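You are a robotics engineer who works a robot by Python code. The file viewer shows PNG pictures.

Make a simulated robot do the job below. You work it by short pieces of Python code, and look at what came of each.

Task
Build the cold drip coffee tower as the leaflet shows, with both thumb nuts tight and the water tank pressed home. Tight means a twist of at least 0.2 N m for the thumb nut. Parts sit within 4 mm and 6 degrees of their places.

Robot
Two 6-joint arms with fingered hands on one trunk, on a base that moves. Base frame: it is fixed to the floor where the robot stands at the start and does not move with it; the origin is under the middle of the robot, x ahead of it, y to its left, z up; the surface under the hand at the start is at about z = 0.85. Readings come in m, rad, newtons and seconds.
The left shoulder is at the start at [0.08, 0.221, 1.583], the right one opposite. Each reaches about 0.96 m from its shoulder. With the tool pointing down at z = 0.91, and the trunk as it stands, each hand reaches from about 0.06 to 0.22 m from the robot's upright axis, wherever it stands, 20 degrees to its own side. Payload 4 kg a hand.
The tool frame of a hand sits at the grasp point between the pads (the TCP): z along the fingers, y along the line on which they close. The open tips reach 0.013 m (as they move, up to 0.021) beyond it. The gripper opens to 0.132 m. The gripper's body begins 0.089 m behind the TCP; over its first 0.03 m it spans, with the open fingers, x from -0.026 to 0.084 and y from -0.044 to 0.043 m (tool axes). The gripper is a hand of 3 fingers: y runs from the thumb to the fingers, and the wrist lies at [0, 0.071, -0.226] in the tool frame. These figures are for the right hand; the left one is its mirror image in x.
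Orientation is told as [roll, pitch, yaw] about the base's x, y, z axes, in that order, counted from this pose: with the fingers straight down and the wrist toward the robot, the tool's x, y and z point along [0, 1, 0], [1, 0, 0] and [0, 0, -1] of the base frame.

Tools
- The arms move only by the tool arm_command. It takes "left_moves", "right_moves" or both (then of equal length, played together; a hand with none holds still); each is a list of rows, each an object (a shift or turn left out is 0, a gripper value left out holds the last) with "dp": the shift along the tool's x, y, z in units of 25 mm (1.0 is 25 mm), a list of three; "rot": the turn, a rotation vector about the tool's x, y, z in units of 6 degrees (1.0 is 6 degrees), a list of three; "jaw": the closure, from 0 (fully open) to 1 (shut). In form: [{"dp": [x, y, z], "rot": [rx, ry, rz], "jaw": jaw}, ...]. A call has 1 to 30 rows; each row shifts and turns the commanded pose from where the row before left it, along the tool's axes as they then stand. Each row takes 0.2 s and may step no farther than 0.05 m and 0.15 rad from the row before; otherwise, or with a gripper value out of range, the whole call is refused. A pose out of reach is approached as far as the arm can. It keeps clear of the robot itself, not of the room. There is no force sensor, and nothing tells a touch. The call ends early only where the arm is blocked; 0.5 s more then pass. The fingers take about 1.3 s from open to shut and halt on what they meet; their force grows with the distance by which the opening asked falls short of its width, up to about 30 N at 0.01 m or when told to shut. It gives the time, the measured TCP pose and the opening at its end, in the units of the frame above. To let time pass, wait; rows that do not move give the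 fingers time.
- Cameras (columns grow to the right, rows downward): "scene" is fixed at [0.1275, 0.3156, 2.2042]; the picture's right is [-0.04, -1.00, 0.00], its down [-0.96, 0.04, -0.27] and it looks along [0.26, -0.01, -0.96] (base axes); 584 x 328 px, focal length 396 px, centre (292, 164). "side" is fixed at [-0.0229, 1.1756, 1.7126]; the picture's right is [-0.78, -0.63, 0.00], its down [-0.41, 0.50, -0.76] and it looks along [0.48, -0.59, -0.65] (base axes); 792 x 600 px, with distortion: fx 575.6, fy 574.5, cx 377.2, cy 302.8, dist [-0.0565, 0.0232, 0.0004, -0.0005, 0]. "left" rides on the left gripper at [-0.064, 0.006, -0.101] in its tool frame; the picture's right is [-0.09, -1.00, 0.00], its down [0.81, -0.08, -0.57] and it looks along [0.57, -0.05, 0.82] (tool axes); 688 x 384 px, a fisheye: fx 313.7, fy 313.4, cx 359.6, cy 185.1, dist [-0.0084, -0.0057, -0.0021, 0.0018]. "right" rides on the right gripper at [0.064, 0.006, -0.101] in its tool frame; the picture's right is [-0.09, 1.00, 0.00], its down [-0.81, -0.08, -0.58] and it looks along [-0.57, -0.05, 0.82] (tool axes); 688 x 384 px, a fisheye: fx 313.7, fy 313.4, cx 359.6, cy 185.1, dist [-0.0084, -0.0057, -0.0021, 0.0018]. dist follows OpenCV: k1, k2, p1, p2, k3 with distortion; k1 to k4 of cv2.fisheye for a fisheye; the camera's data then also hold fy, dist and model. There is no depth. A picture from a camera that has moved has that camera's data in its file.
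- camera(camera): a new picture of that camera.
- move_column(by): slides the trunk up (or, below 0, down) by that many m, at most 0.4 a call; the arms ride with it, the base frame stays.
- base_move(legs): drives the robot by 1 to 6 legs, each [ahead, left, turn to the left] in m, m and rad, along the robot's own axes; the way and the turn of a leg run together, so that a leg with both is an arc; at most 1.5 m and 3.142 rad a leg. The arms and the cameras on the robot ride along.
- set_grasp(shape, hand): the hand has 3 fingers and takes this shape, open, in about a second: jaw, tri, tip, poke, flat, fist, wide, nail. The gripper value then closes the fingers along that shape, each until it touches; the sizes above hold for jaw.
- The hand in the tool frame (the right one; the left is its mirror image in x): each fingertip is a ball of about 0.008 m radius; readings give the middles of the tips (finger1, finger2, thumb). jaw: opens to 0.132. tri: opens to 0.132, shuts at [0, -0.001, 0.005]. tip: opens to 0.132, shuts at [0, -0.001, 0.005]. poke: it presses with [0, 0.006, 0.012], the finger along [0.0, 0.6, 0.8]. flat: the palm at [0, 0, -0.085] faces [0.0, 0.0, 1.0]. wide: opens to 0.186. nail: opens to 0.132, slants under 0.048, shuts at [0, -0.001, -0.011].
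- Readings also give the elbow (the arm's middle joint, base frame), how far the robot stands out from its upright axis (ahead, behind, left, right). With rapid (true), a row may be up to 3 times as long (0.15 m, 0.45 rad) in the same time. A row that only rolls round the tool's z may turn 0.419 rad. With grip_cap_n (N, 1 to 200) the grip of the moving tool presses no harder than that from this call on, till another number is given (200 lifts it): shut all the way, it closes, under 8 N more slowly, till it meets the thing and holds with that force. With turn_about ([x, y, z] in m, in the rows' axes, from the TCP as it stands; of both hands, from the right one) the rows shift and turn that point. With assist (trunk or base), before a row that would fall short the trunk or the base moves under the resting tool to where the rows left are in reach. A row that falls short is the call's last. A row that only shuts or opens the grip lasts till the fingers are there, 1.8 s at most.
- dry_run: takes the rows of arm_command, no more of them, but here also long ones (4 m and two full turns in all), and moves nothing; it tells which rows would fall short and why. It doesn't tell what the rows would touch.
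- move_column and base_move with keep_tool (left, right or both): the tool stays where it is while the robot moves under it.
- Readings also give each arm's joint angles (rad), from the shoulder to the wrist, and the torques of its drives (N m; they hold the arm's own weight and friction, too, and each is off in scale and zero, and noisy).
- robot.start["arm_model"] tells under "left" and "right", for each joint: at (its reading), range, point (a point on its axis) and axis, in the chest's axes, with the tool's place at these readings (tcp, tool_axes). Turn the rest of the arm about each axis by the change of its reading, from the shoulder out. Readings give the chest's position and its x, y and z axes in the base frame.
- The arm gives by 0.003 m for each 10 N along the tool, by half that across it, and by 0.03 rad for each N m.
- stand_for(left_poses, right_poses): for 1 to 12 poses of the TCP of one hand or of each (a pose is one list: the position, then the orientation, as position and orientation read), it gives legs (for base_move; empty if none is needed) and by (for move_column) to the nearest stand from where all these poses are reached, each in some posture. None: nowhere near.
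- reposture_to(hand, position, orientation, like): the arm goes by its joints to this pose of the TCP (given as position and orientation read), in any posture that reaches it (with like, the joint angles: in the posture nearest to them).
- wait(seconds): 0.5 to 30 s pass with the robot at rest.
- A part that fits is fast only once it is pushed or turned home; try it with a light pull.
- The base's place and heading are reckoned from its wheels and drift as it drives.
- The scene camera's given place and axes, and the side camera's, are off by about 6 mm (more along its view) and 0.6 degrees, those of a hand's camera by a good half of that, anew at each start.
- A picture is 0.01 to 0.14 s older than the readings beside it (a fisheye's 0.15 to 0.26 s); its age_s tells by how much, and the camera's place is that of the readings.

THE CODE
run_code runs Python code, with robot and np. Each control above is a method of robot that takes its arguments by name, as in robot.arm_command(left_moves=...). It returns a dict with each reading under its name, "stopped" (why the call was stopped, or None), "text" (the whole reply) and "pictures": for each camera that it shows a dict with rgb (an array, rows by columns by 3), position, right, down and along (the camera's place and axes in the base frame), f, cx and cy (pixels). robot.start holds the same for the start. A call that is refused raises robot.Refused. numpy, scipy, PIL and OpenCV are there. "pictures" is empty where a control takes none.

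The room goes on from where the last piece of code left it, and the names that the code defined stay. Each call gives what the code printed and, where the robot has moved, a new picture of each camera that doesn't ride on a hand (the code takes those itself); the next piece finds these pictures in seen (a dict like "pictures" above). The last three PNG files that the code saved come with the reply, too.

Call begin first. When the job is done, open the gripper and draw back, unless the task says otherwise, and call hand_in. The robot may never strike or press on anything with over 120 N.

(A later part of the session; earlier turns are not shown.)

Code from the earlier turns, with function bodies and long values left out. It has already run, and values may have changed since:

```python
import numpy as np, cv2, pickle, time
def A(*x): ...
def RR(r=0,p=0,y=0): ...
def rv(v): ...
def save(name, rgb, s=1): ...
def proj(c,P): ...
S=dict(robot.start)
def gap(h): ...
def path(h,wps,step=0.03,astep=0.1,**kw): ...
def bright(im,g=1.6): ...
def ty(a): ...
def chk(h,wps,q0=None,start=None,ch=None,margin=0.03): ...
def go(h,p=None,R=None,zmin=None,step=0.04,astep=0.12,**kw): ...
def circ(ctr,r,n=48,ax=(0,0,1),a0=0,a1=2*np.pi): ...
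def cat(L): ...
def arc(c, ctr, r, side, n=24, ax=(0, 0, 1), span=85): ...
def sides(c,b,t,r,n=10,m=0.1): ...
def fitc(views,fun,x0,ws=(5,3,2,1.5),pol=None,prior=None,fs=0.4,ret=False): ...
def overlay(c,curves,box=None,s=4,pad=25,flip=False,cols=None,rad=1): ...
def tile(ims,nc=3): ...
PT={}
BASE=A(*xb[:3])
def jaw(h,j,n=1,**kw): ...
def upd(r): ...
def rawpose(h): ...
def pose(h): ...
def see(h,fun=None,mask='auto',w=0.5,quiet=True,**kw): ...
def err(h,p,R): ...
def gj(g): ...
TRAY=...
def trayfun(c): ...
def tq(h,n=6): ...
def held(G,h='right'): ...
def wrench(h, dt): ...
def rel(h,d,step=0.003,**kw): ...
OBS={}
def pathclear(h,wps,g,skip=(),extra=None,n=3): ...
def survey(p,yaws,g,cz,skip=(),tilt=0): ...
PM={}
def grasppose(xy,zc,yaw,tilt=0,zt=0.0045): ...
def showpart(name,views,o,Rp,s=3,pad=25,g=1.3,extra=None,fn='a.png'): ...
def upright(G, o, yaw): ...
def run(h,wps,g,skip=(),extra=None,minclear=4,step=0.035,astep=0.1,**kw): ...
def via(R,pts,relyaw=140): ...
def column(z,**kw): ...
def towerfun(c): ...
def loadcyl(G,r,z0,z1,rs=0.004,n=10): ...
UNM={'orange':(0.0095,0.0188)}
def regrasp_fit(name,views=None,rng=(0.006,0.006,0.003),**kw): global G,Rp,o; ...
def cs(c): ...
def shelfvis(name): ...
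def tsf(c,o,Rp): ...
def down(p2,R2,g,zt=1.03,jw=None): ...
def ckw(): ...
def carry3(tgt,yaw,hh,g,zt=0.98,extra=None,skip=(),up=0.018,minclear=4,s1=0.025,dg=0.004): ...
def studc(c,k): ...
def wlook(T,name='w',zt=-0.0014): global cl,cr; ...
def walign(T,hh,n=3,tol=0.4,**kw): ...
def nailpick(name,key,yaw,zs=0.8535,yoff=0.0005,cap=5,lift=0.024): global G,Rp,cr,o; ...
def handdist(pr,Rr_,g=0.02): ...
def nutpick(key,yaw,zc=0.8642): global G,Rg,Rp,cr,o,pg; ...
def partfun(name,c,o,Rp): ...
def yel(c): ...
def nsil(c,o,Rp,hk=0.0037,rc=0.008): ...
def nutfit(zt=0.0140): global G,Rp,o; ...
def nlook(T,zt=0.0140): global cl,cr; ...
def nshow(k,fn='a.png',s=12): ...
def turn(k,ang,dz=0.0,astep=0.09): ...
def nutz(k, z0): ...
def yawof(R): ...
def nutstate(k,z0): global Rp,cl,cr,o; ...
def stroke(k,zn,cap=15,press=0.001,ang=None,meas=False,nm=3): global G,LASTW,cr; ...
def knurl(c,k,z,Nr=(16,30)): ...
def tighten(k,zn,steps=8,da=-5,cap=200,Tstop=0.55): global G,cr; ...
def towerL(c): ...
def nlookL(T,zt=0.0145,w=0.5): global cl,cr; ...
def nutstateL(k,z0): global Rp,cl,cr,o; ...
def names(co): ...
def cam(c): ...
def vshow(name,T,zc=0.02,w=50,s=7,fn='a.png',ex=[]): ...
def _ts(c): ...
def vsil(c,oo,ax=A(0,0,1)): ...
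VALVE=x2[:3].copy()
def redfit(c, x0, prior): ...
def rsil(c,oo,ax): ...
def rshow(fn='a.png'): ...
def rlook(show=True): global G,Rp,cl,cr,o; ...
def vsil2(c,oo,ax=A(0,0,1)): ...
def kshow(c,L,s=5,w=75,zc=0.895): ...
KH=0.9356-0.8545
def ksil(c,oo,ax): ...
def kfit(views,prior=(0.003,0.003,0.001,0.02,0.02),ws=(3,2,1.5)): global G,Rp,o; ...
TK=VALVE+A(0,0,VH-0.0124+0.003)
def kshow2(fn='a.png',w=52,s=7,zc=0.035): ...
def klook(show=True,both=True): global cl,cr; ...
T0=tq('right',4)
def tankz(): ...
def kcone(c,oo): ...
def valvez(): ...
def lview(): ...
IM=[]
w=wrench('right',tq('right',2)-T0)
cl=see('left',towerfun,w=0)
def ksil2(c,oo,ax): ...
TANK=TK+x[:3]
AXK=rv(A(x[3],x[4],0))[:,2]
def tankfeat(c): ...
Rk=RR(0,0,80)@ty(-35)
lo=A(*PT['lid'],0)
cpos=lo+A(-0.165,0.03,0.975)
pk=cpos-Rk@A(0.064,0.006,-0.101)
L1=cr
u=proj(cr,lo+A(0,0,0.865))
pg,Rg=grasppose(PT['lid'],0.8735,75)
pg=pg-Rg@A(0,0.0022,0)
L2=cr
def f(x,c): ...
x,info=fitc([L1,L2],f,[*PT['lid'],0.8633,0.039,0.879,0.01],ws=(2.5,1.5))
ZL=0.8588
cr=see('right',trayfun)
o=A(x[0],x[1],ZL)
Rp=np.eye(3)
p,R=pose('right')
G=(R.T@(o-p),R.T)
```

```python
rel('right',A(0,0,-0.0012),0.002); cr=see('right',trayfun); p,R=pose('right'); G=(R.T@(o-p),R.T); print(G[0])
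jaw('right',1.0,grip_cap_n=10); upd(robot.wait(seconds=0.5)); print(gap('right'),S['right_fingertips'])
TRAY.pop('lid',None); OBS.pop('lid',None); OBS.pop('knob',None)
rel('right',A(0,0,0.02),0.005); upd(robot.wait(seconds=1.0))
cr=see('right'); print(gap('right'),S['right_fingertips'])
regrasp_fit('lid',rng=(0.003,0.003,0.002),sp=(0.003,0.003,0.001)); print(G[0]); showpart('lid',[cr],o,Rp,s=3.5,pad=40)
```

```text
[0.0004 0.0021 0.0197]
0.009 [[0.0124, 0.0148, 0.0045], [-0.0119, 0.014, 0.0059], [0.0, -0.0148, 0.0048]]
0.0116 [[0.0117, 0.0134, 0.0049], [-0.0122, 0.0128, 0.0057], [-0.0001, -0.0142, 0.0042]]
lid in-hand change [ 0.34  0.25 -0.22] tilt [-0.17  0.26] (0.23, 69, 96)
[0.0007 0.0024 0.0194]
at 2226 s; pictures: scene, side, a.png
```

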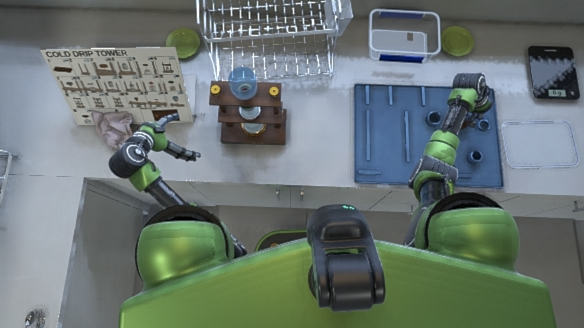

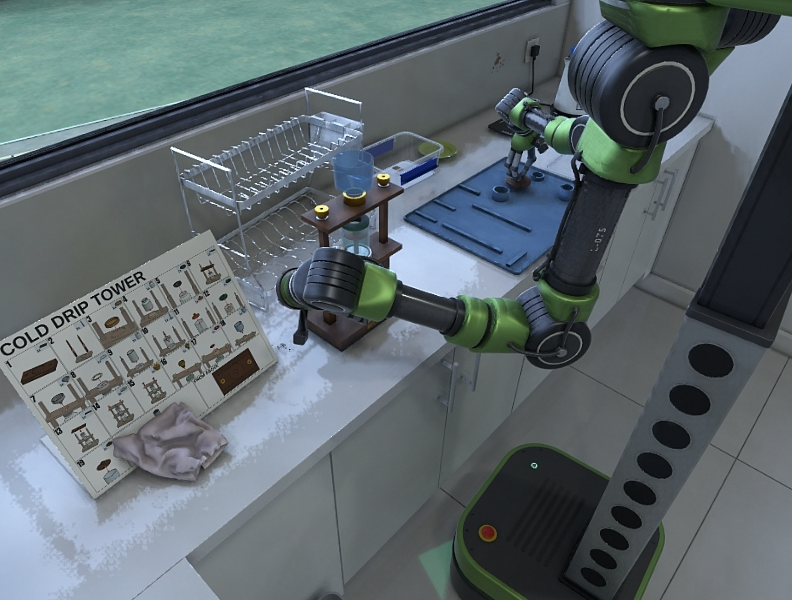

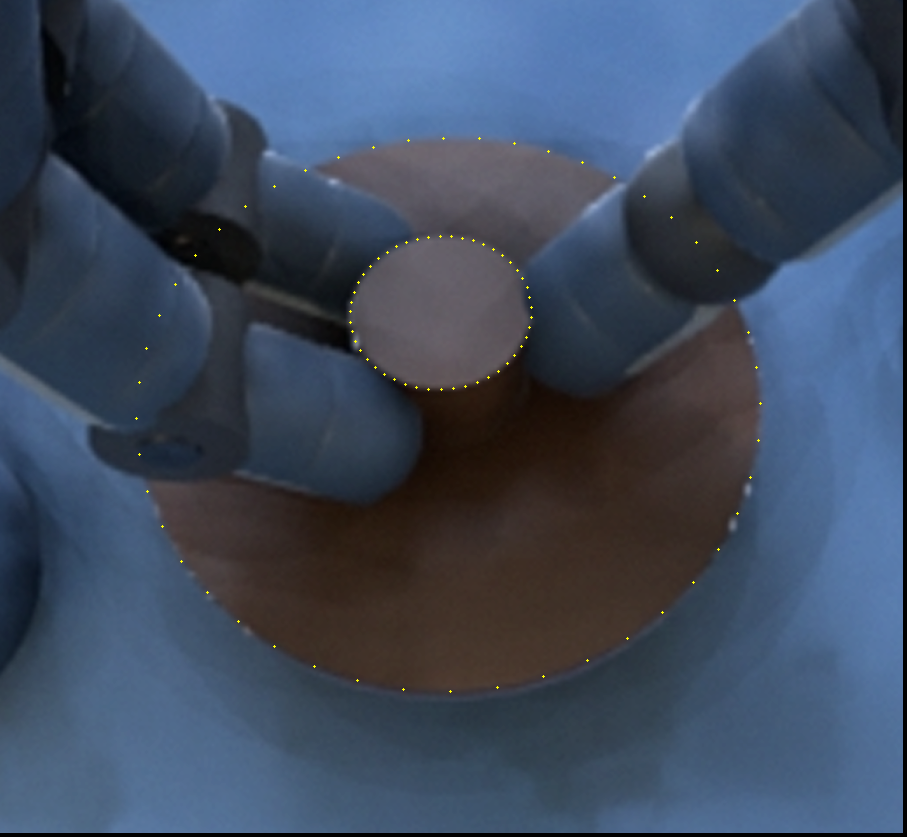

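```python
ex=loadcyl(G,0.039,-0.006,0.005,n=14)
p,R=pose('right'); run('right',[(A(p[0],p[1],0.95),R),(A(0.56,-0.25,1.0),RR(0,0,88))],0.02,extra=ex,step=0.02)
column(1.58,keep_tool='right'); print(gap('right'))
TL=TANK+A(0,0,KH)
carry3(TL,172,0.018,0.02,zt=1.02,extra=ex,up=0.014,dg=0.006)
def lsil(c,oo,ax):
    if c['h']=='right': return cat([circ(oo+ax*0.0045,0.039,60,ax),circ(oo+ax*0.0204,0.010,30,ax)])
    return cat([arc(c,oo+ax*0.0045,0.039,1,24,ax,span=80),sides(c,oo,oo+ax*0.0045,0.039,3,0.25),arc(c,oo+ax*-0.0045,0.034,-1,24,ax,span=75)])
def llook(show=True):
    global cr,cl
    def tf(c):
        P,T=towerfun(c)
        if not hasattr(tf,'k') or len(tf.k)!=len(P):
            o0,R0_=held(G); hull=cv2.convexHull(proj(c,np.vstack([circ(o0+A(0,0,z),0.041,32)[0] for z in (-0.06,0.0045)])).astype(np.float32)); U=proj(c,P)
            tf.k=np.array([cv2.pointPolygonTest(hull,(float(a),float(b)),False)<0 if np.isfinite(a) else False for a,b in U])
        return P[tf.k],T[tf.k]
    try: cr=see('right',tf)
    except Exception as ex_: print('loc failed',ex_); cr=see('right')
    cl=see('left',towerfun,w=0)
    regrasp_fit('lid',[cr],rng=(0.002,0.002,0.0001),sp=(0.002,0.002,0.0002),sa=0.01); e=(o-TL)*1000; print('offset',np.round(e,2),cr.get('info'),cl['info'],gap('right'))
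    if show:
        u=proj(cl,TL); bx=(u[0]-52,u[1]-45,u[0]+52,u[1]+40)
        save('a.png',tile([bright(overlay(cr,[lsil(cr,o,Rp[:,2]),circ(TL,0.0379,48),towerfun(cr)],box=(200,30,520,340),s=2.3,flip=True),1.15),bright(overlay(cl,[lsil(cl,o,Rp[:,2]),ksil2(cl,TANK,AXK)],box=bx,s=8,flip=True),1.0)],2))
    return e
e=llook()
```

```text
plan True [ 0.51  0.27  0.    1.67 -0.61 -1.57 -2.16] [(22.4, 'holderF', 'load'), (42.6, 'holderK', 'load'), (85.8, 'holderV', 'load')]
chest [0.0777, 0.2692, 1.5755]
0.0116
plan False [-0.77  0.72  0.    1.48 -0.54 -1.72 -2.45] [(11.1, 'tankT', 'load'), (85.0, 'valveT', 'load'), (88.0, 'nutR', 'load')]
Traceback (most recent call last):
  File "code250", line 5, in <module>
    carry3(TL,172,0.018,0.02,zt=1.02,extra=ex,up=0.014,dg=0.006)
    ~~~~~~^^^^^^^^^^^^^^^^^^^^^^^^^^^^^^^^^^^^^^^^^^^^^^^^^^^^^^
  File "code168", line 27, in carry3
    if not ok or pc_[0][0]<minclear: raise Exception('plan refused')
                                     ^^^^^^^^^^^^^^^^^^^^^^^^^^^^^^^
Exception: plan refused
at 2230 s; pictures: scene, side
```

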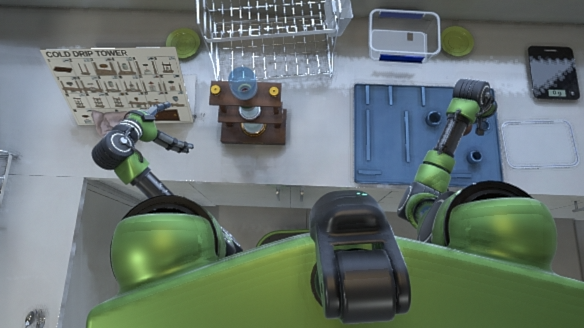

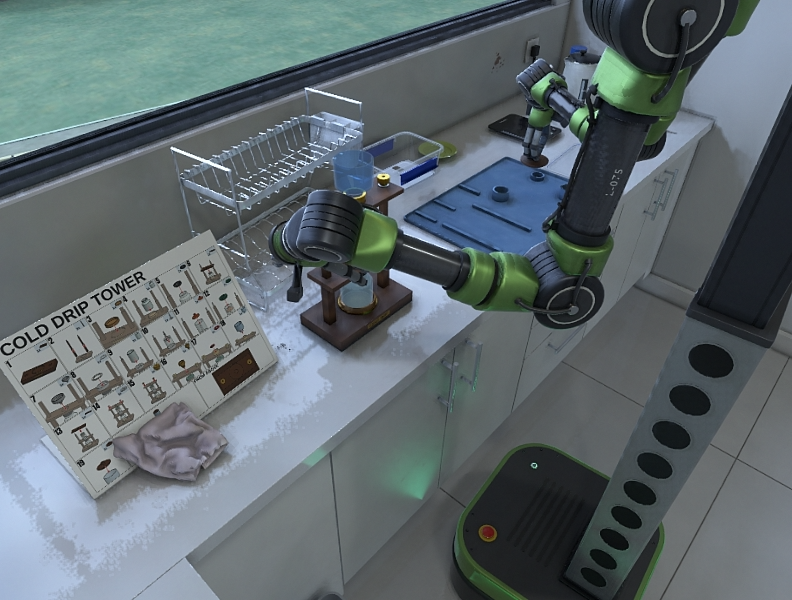

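```python
pp,Rr=upright(G,TL+A(0,0,0.018),175); p,R=pose('right'); up=0.014; z2=pp[2]+up
def mk(ry,xv,zt=1.02):
    w1=[(A(p[0],p[1],zt),R)]+via(Rr,[(0.56,-0.10,zt),(0.57,0.10,zt+0.03)],relyaw=135)
    w2=via(Rr,[(xv,0.20,0.5*(zt+z2)+0.03)],relyaw=ry)+via(Rr,[(xv,0.28,z2-0.02)],relyaw=ry)
    w3=[(pp+A(-0.025,-0.085,up),Rr),(pp+A(0,0,up*0.7),Rr),(pp,Rr)]
    return w1,w2,w3
for ry in (130,140,150):
    for xv in (0.56,0.60):
        w1,w2,w3=mk(ry,xv); print(ry,xv,chk('right',w1,margin=0.0)[0],chk('right',w1+w2,margin=0.0)[0],chk('right',w1+w2+w3,margin=0.02)[0],pathclear('right',w1+w2+w3,0.02,extra=ex))
```

```text
130 0.56 True True True [(11.1, 'tankT', 'load'), (84.0, 'nutR', 'load'), (85.0, 'valveT', 'load')]
130 0.6 True True True [(11.1, 'tankT', 'load'), (72.6, 'nutR', 'load'), (81.8, 'studR', 'load')]
140 0.56 True True True [(11.1, 'tankT', 'load'), (84.0, 'nutR', 'load'), (85.0, 'valveT', 'load')]
140 0.6 True True True [(11.1, 'tankT', 'load'), (73.4, 'nutR', 'load'), (81.9, 'tsT', 'load')]
150 0.56 True True True [(11.1, 'tankT', 'load'), (84.1, 'nutR', 'load'), (85.0, 'valveT', 'load')]
150 0.6 True True True [(11.1, 'tankT', 'load'), (73.2, 'nutR', 'load'), (82.2, 'studR', 'load')]
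at 2230 s; pictures: none, as the robot has not moved
```

```python
w1,w2,w3=mk(140,0.58); assert chk('right',w1+w2+w3,margin=0.02)[0]
for w_,s_ in ((w1,0.025),(w2,0.025),(w3,0.015)):
    r=path('right',w_,s_,0.08); print(gap('right'))
    if 'out of reach' in r['text'] or r['stopped']: raise Exception(r['text'])
    if gap('right')<0.005: raise Exception('gap fell')
def lsil(c,oo,ax):
    if c['h']=='right': return cat([circ(oo+ax*0.0045,0.039,60,ax),circ(oo+ax*0.0204,0.010,30,ax)])
    return cat([arc(c,oo+ax*0.0045,0.039,1,24,ax,span=80),sides(c,oo,oo+ax*0.0045,0.039,3,0.25),arc(c,oo+ax*-0.0045,0.034,-1,24,ax,span=75)])
def llook(show=True):
    global cr,cl
    def tf(c):
        P,T=towerfun(c)
        if not hasattr(tf,'k') or len(tf.k)!=len(P):
            o0,R0_=held(G); hull=cv2.convexHull(proj(c,np.vstack([circ(o0+A(0,0,z),0.041,32)[0] for z in (-0.06,0.0045)])).astype(np.float32)); U=proj(c,P)
            tf.k=np.array([cv2.pointPolygonTest(hull,(float(a),float(b)),False)<0 if np.isfinite(a) else False for a,b in U])
        return P[tf.k],T[tf.k]
    try: cr=see('right',tf)
    except Exception as ex_: print('loc failed',ex_); cr=see('right')
    cl=see('left',towerfun,w=0)
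    regrasp_fit('lid',[cr],rng=(0.002,0.002,0.0001),sp=(0.002,0.002,0.0002),sa=0.01); e=(o-TL)*1000; print('offset',np.round(e,2),cr.get('info'),cl['info'],gap('right'))
    if show:
        u=proj(cl,TL); bx=(u[0]-52,u[1]-45,u[0]+52,u[1]+40)
        save('a.png',tile([bright(overlay(cr,[lsil(cr,o,Rp[:,2]),circ(TL,0.0379,48),towerfun(cr)],box=(200,30,520,340),s=2.3,flip=True),1.15),bright(overlay(cl,[lsil(cl,o,Rp[:,2]),ksil2(cl,TANK,AXK)],box=bx,s=8,flip=True),1.0)],2))
    return e
e=llook()
```

```text
0.0116
0.0113
0.0113
lid in-hand change [ 0.05 -0.17  0.13] tilt [0.12 0.02] (0.28, 48, 96)
offset [ 1.57  0.17 19.82] (0.34, 9, 40) (0.31, 435, 670) 0.0113
at 2241 s; pictures: scene, side, a.png
```

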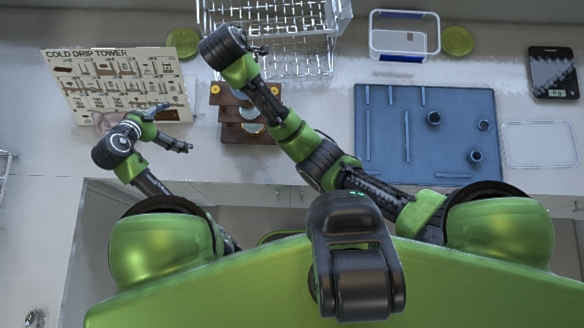

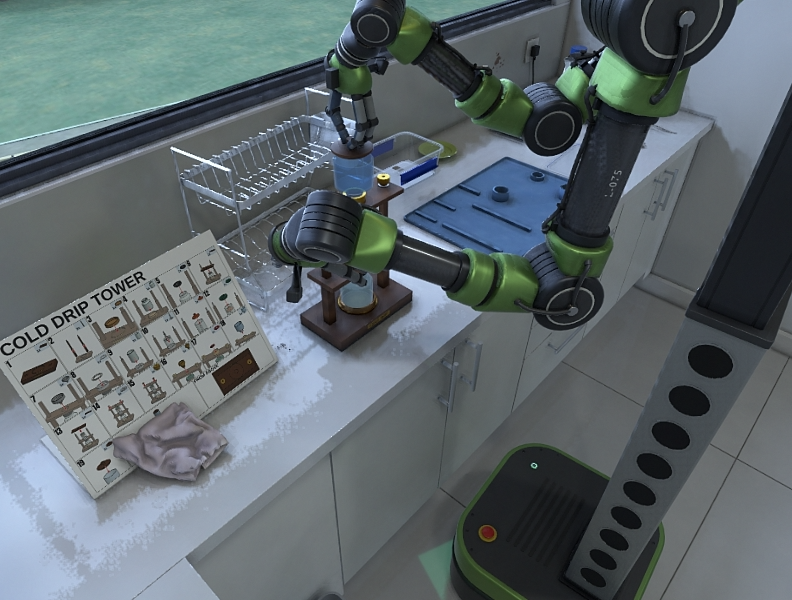

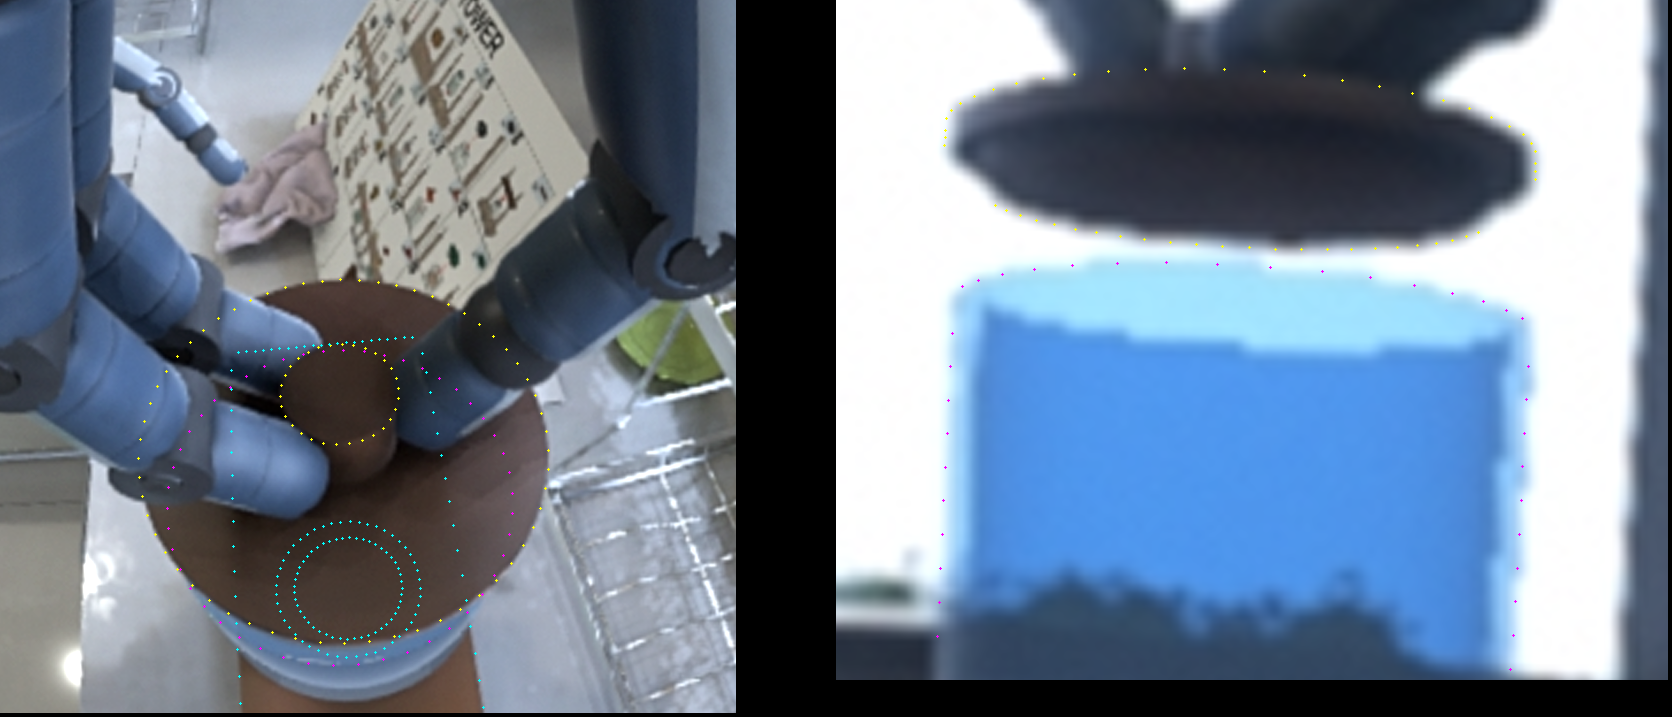

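```python
def llook2(show=True):
    global cr,cl,o,Rp,G
    def tf(c):
        P,T=cat([towerfun(c),arc(c,TANK+A(0,0,KH),0.0379,1,30,span=60),arc(c,TANK+A(0,0,0.029),0.0379,1,30,span=60)])
        if not hasattr(tf,'k') or len(tf.k)!=len(P):
            o0,R0_=held(G); hull=cv2.convexHull(proj(c,circ(o0+A(0,0,0.003),0.0402,48)[0]).astype(np.float32)); U=proj(c,P)
            tf.k=np.array([cv2.pointPolygonTest(hull,(float(a),float(b)),False)<0 if np.isfinite(a) else False for a,b in U])
        return P[tf.k],T[tf.k]
    cr=see('right',tf); cl=see('left',towerfun,w=0)
    regrasp_fit('lid',[cr],rng=(0.001,0.001,0.0001),sp=(0.001,0.001,0.0001),sa=0.005); e=(o-TL)*1000
    d=TL-cl['position']; d[2]=0; d/=np.linalg.norm(d); h=np.cross(A(0,0,1),d)
    xl,i1=fitc([cl],lambda x,c: cat([arc(c,o+h*x[0]+A(0,0,x[1]+0.0045),0.039-x[2],1,30,span=88),sides(c,o+h*x[0]+A(0,0,x[1]),o+h*x[0]+A(0,0,x[1]+0.0045),0.039-x[2],4,0.2)]),[0,0,0.0005],ws=(2.5,1.5),prior=[0.003,0.003,0.001])
    xk,i2=fitc([cl],lambda x,c: sides(c,TANK+h*x[0]+A(0,0,0.045),TANK+h*x[0]+A(0,0,KH-0.004),0.0379-x[1],14,0.05),[0,0],ws=(2.0,1.5),prior=[0.003,0.001])
    print('offset',np.round(e,2),'along h: right cam %.2f, left cam %.2f'%(e@h,e@h+1000*(xl[0]-xk[0])),'dz %.2f'%(xl[1]*1000),np.round(h,2),cr['info'],cl['info'],i1,i2,gap('right'))
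    if show:
        u=proj(cl,TL); bx=(u[0]-52,u[1]-45,u[0]+52,u[1]+40)
        save('a.png',tile([bright(overlay(cr,[lsil(cr,o,Rp[:,2]),tf(cr)],box=(230,10,490,290),s=2.7,flip=True),1.15),bright(overlay(cl,[lsil(cl,o,Rp[:,2]),ksil2(cl,TANK,AXK)],box=bx,s=8,flip=True),1.0)],2))
    return e
e=llook2(False)
for i in range(3):
    rel('right',-e/1000*A(0.85,0.85,1)+A(0,0,0.0075),0.003); e=llook2()
    if np.hypot(*e[:2])<0.4: break
```

```text
lid in-hand change [-0.03 -0.    0.04] tilt [ 0.12 -0.07] (0.31, 46, 96)
offset [ 1.38  0.26 19.79] along h: right cam 1.35, left cam 1.56 dz -0.16 [ 0.9   0.44 -0.  ] (0.21, 39, 102) (0.3, 438, 670) (0.14, 31, 38) (0.27, 23, 28) 0.0113
lid in-hand change [-0.02 -0.03  0.02] tilt [ 0.01 -0.25] (0.25, 46, 96)
offset [0.23 0.01 5.44] along h: right cam 0.21, left cam 0.66 dz 0.18 [ 0.9   0.44 -0.  ] (0.36, 35, 92) (0.31, 435, 670) (0.15, 30, 38) (0.28, 26, 28) 0.0113
at 2244 s; pictures: scene, side, a.png
```

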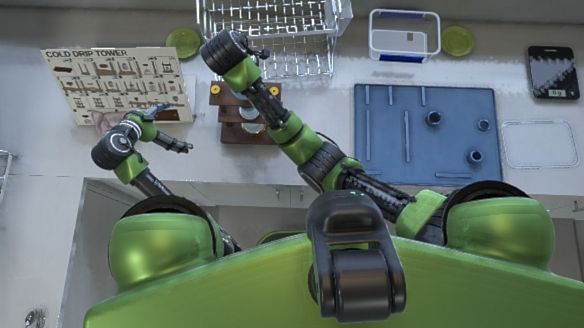

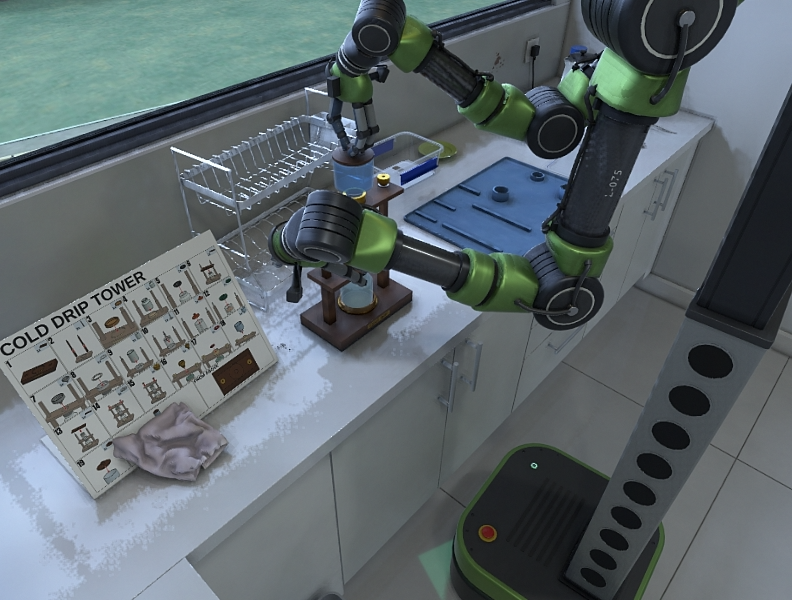

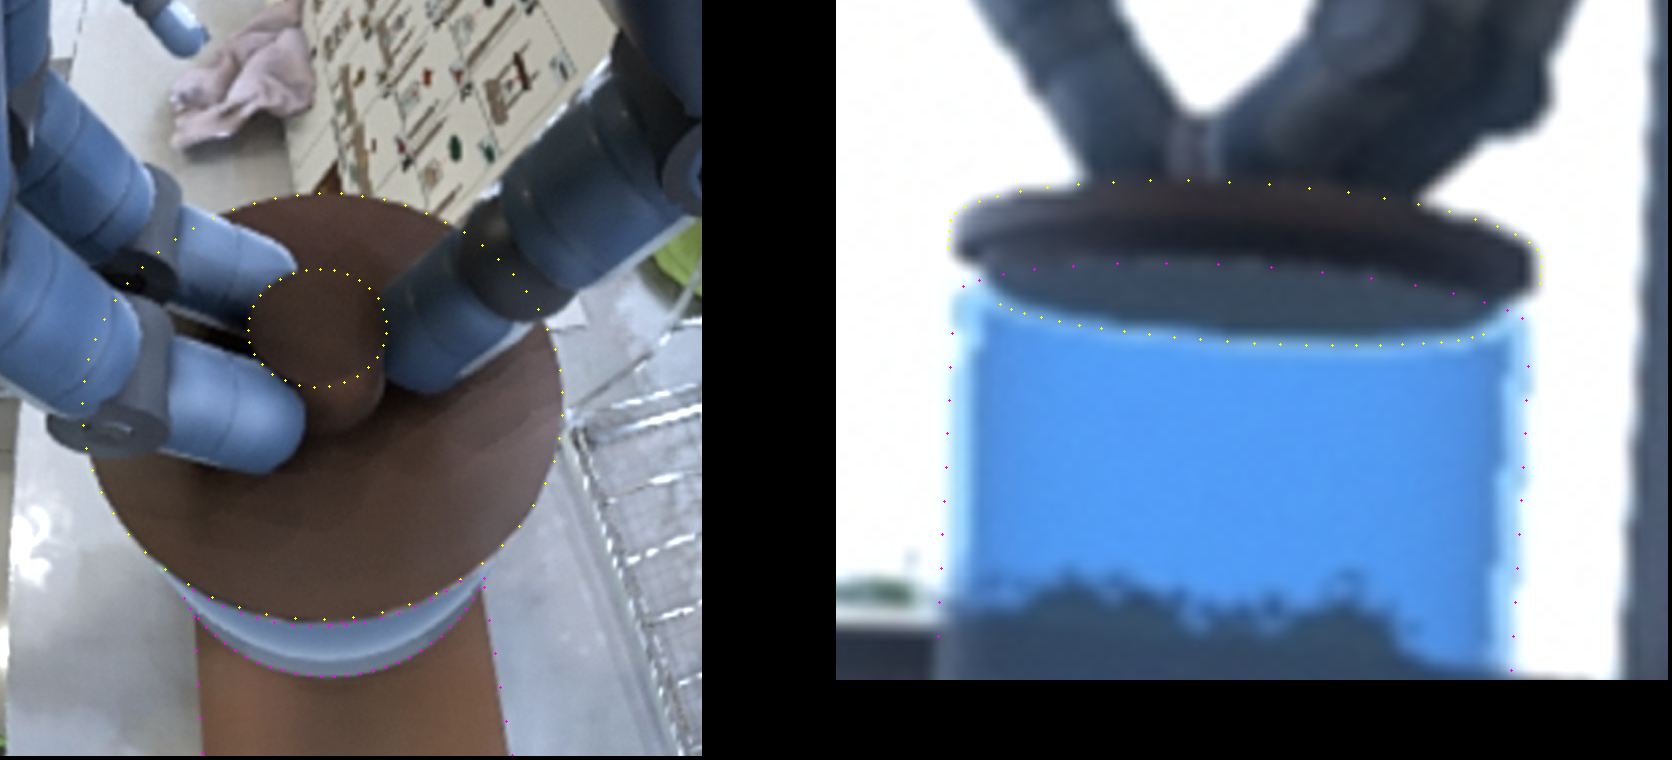

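```python
T0=tq('right',4)
for i in range(7):
    rel('right',A(-0.0003 if i==0 else 0,-0.0001 if i==0 else 0,-0.0012),0.002); w=wrench('right',tq('right',2)-T0); e=(held(G)[0]-TL)*1000
    print(np.round(e,1),np.round(w[:3],1),gap('right'))
    if w[2]<-2.2 or np.hypot(w[0],w[1])>4.5: break
e=llook2()
```

```text
[ 0.6 -0.2  3.7] [-0.6 -1.1  0. ] 0.0113
[0.9 0.3 3.8] [-0.2 -1.8  0.1] 0.0113
[ 0.3 -0.3  1.8] [-2.4 -2.5 -0.2] 0.0113
[2.8 0.2 0.7] [-2.  -1.4 -0.7] 0.0113
[ 1.6 -1.6 -0.1] [-2.  -2.5 -0.8] 0.0113
[ 1.5 -1.1 -0.2] [-0.3 -0.7 -5.2] 0.0114
lid in-hand change [-0.    0.04 -0.04] tilt [-0.05 -0.18] (0.28, 44, 96)
offset [ 0.71 -0.34 -0.18] along h: right cam 0.49, left cam 0.40 dz 0.51 [ 0.9   0.44 -0.  ] (0.12, 32, 69) (0.31, 440, 670) (0.18, 28, 38) (0.26, 25, 28) 0.0114
at 2255 s; pictures: scene, side, a.png
```

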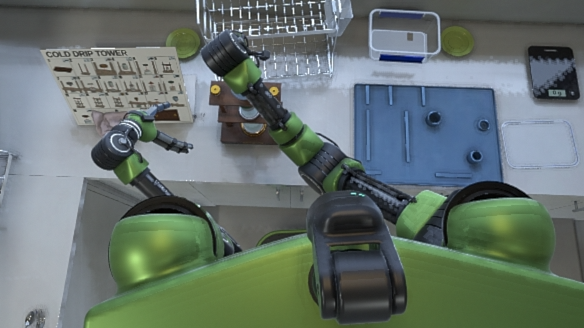

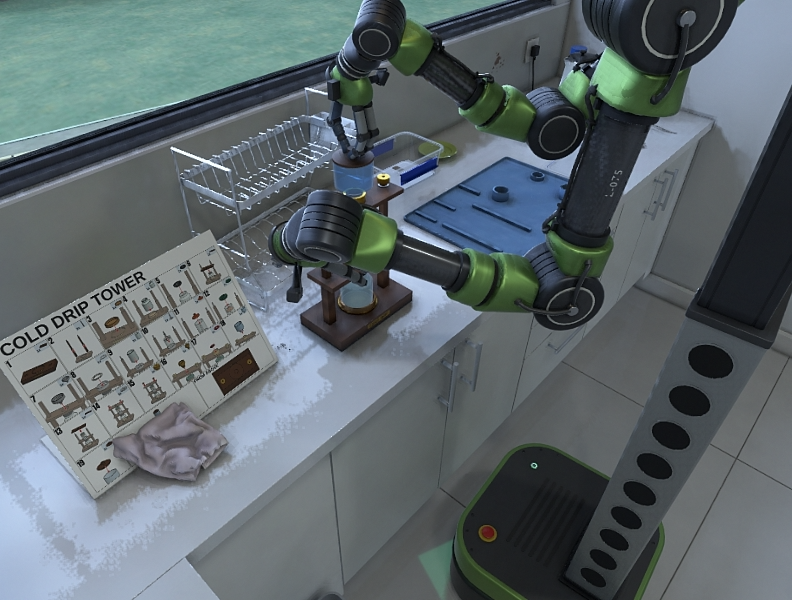

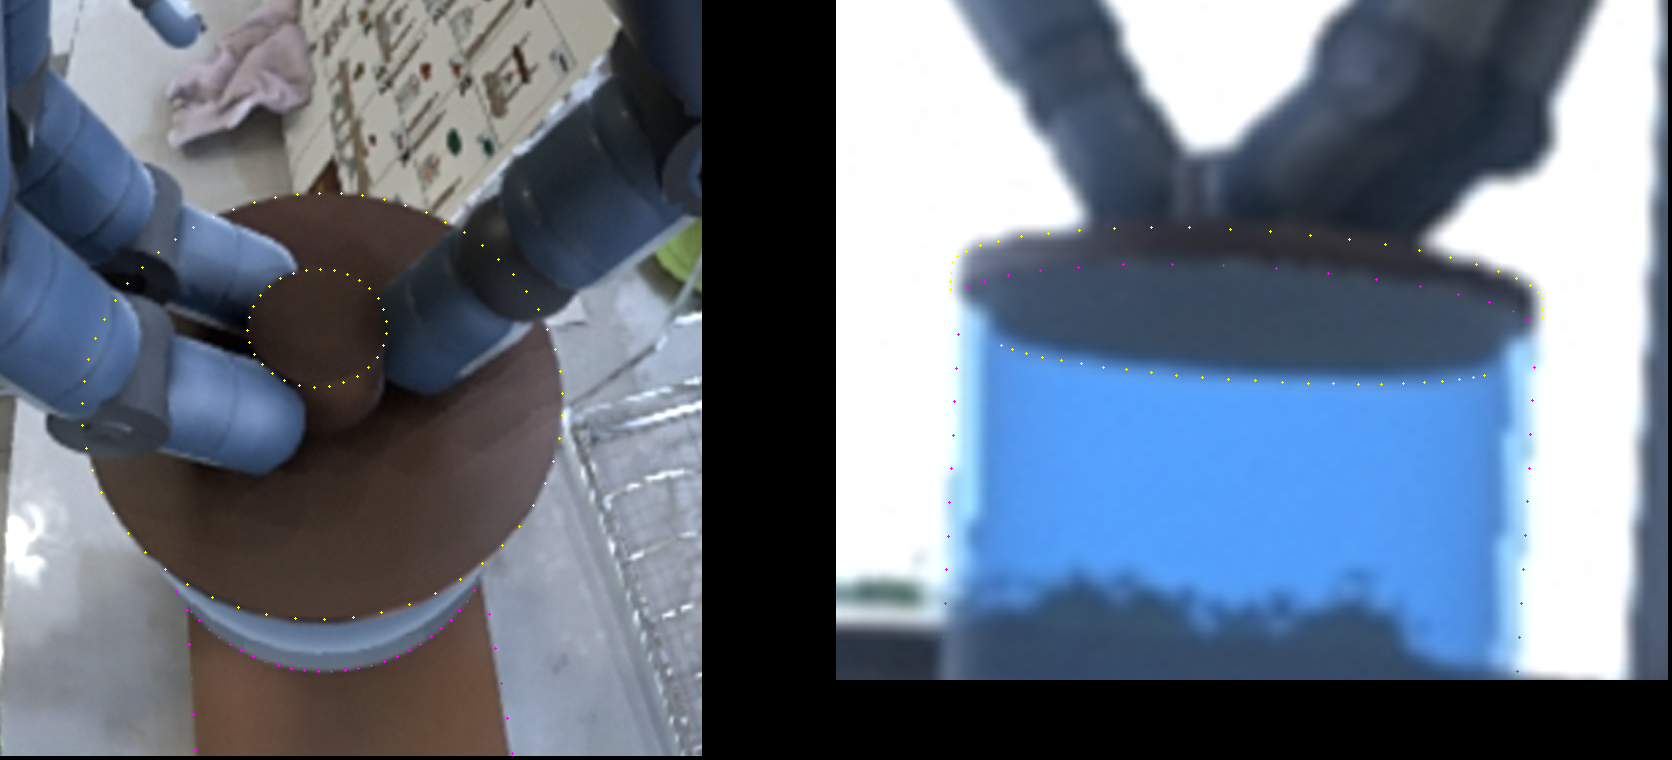

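```python
rel('right',A(0,0,0.0008),0.002); jaw('right',gj(0.045)); upd(robot.wait(seconds=0.5)); rel('right',A(0,0,0.035),0.006)
OBS['lidT']=(TL[0],TL[1],0.039,1.23,1.235); OBS['knobT']=(TL[0],TL[1],0.01,1.23,1.251)
def tf(c):
    P,T=cat([towerfun(c),arc(c,TANK+A(0,0,0.029),0.0379,1,30,span=40)])
    if not hasattr(tf,'k') or len(tf.k)!=len(P):
        hull=cv2.convexHull(proj(c,circ(TL+A(0,0,0.003),0.0405,48)[0]).astype(np.float32)); U=proj(c,P)
        tf.k=np.array([cv2.pointPolygonTest(hull,(float(a),float(b)),False)<0 if np.isfinite(a) else False for a,b in U])
    return P[tf.k],T[tf.k]
cr=see('right',tf); cl=see('left',towerfun,w=0)
x,info=fitc([cr,cl],lambda x,c: lsil(c,TL+x[:3],rv(A(x[3],x[4],0))[:,2]),[0,0,0,0,0],ws=(3,2,1.5),prior=[0.002,0.002,0.002,0.03,0.03]); print(np.round(x[:3]*1000,2),np.degrees(x[3:]),info,cr['info'],cl['info'])
o=TL+x[:3]; u=proj(cl,TL+A(0,0,-0.035))
save('a.png',tile([bright(overlay(cr,[lsil(cr,o,A(0,0,1))],s=3,pad=40,flip=True),1.15),bright(overlay(cl,[lsil(cl,o,A(0,0,1))],box=(u[0]-65,u[1]-70,u[0]+65,u[1]+70),s=5,flip=True),1.0)],2))
```

```text
[-1.   -0.    0.27] [-0.5919 -0.3028] (0.26, 101, 144) (0.14, 53, 94) (0.32, 438, 670)
at 2260 s; pictures: scene, side, a.png
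```

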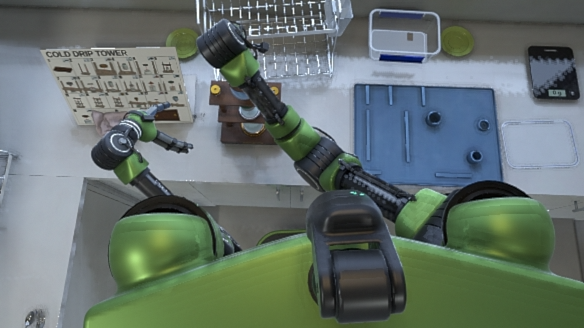

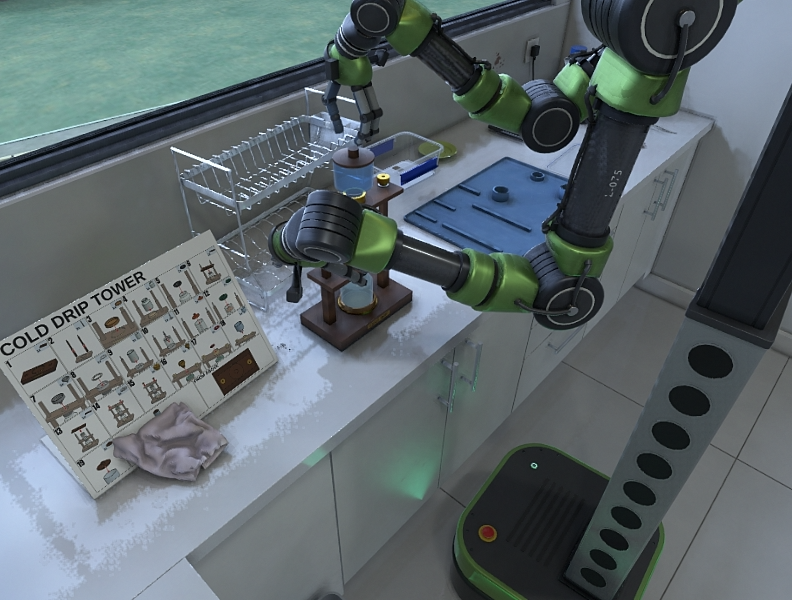

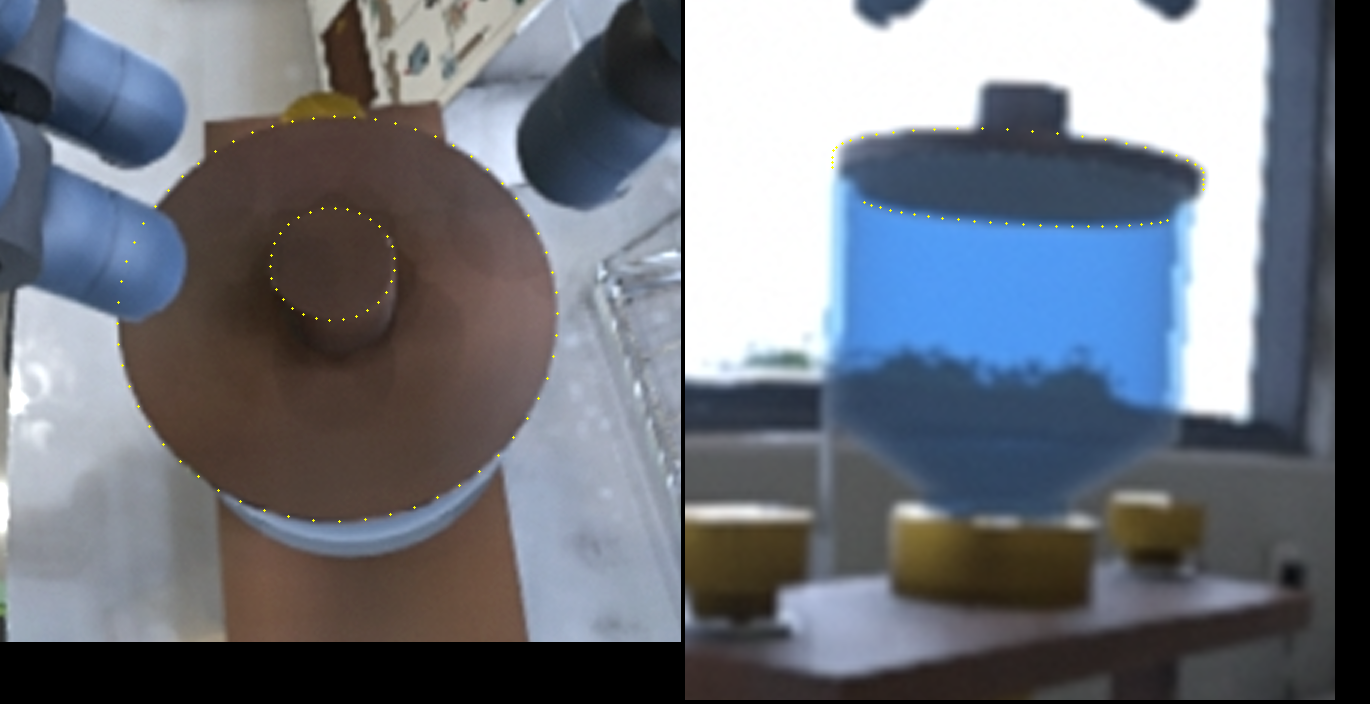

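```python
p,R=pose('right')
wps=[(p+A(-0.025,-0.09,0.005),R)]+via(R,[(0.57,0.26,1.26),(0.55,0.15,1.15)],140)
run('right',wps,0.045,step=0.025)
best=None
for yaw,t,pp_ in ((140,-38,A(0.50,0.27,1.07)),(150,-38,A(0.52,0.25,1.07)),(135,-30,A(0.49,0.28,1.07)),(160,-35,A(0.55,0.23,1.07))):
    Rk=RR(0,0,yaw)@ty(t); ok,q=chk('right',[(pp_,Rk)],margin=0.02); pc_=pathclear('right',[(pp_,Rk)],0.132); print(yaw,t,ok,np.round(q,2),pc_)
    if ok and pc_[0][0]>30 and best is None: best=(pp_,Rk)
if best: run('right',[best],0.132,step=0.025); jaw('right',0.0,grip_cap_n=200)
cr=see('right',towerfun); cl=see('left',towerfun,w=0); print(cr['info'],np.round(cr['d']*1000,1),cl['info'],np.round(cl['d']*1000,1))
save('a.png',tile([bright(overlay(c,[],box=(220,0,500,384),s=2.8,flip=True),1.25) for c in (cr,cl)],2))
```

```text
plan True [-0.37  0.06  0.    2.14 -0.49 -1.67 -2.5 ] [(26.7, 'knobT', 'finger'), (36.3, 'lidT', 'finger'), (40.3, 'tankT', 'finger')]
140 -38 True [-0.66 -0.32  0.    2.12 -0.63 -1.11 -1.45] [(124.5, 'tsT', 'finger'), (125.1, 'msT', 'finger'), (128.4, 'postR', 'finger')]
150 -38 True [-0.45 -0.31  0.    2.11 -0.34 -0.94 -1.84] [(127.3, 'postR', 'finger'), (129.5, 'tsT', 'finger'), (130.3, 'msT', 'finger')]
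135 -30 True [-0.76 -0.23  0.    2.1  -0.7  -1.39 -1.44] [(123.9, 'tsT', 'finger'), (124.6, 'msT', 'finger'), (131.4, 'postR', 'finger')]
160 -35 True [-0.28 -0.21  0.    2.05 -0.03 -0.95 -2.28] [(126.1, 'tsT', 'finger'), (130.5, 'postR', 'finger'), (132.8, 'msT', 'finger')]
plan True [-0.66 -0.32  0.    2.12 -0.63 -1.11 -1.45] [(124.5, 'tsT', 'finger'), (125.1, 'msT', 'finger'), (128.4, 'postR', 'finger')]
(0.29, 454, 722) [-0.1 -1.   0.3 -0.4 -1.3  1.1] (0.31, 436, 670) [-0.3  0.  -0.7  0.9  0.2  0.2]
at 2267 s; pictures: scene, side, a.png
```

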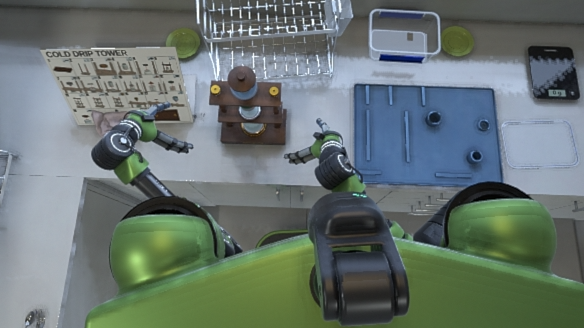

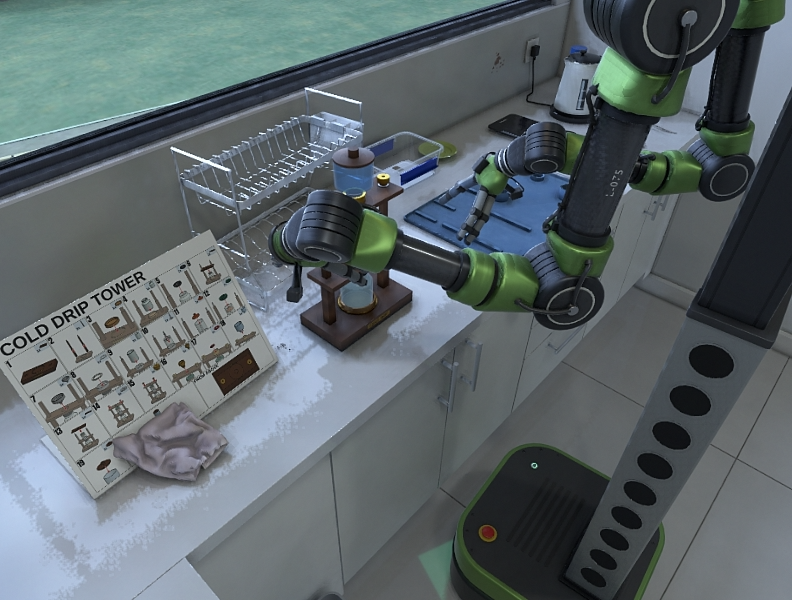

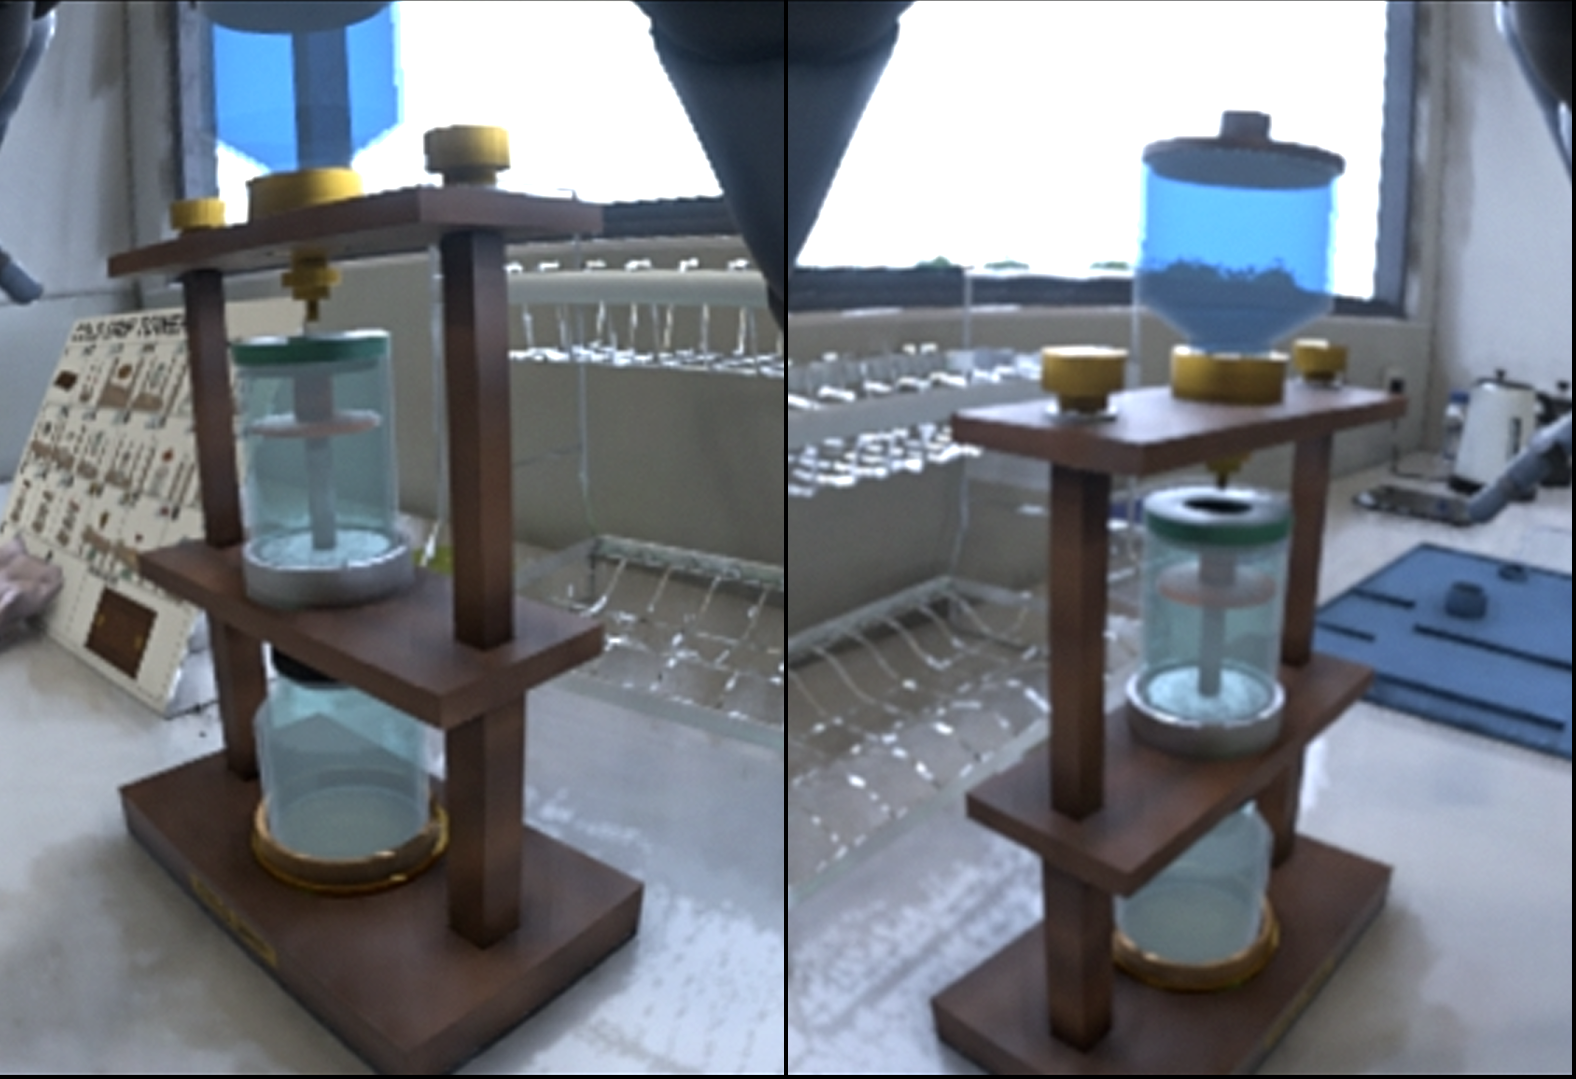

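```python
import os
print(sorted(f for f in os.listdir('.') if f.endswith('.png')))
cx=A(BASE[0],BASE[1],0)
def rings(c):
    L=[sides(c,cx+A(0,0,0.897),cx+A(0,0,0.94),0.036,6,0.1),arc(c,cx+A(0,0,0.8803),0.0402,1,16,span=80),arc(c,cx+A(0,0,0.8953),0.0402,1,16,span=80),sides(c,cx+A(0,0,0.965),cx+A(0,0,0.979),0.0257,4,0.1),sides(c,cx+A(0,0,1.02),cx+A(0,0,1.088),0.029,8,0.1),circ(cx+A(0,0,1.098),0.0294,30),arc(c,cx+A(0,0,1.0175),0.0331,1,16,span=85)]
    return cat(L)
save('a.png',tile([bright(overlay(c,[rings(c),towerfun(c)],box=b,s=3.6,flip=True),1.3) for c,b in ((cr,(270,10,480,300)),(cl,(260,0,440,290)))],2))
s0=robot.start['pictures']['side']['rgb']; s1=robot.camera(camera='side')['pictures']['side']['rgb']
save('b.png',np.hstack([np.asarray(s0)[60:520],np.asarray(s1)[60:520]]))
```

```text
['a.png', 'b.png', 'c.png', 'left.png', 'right.png', 'scene.png']
at 2267 s; pictures: a.png, b.png
```

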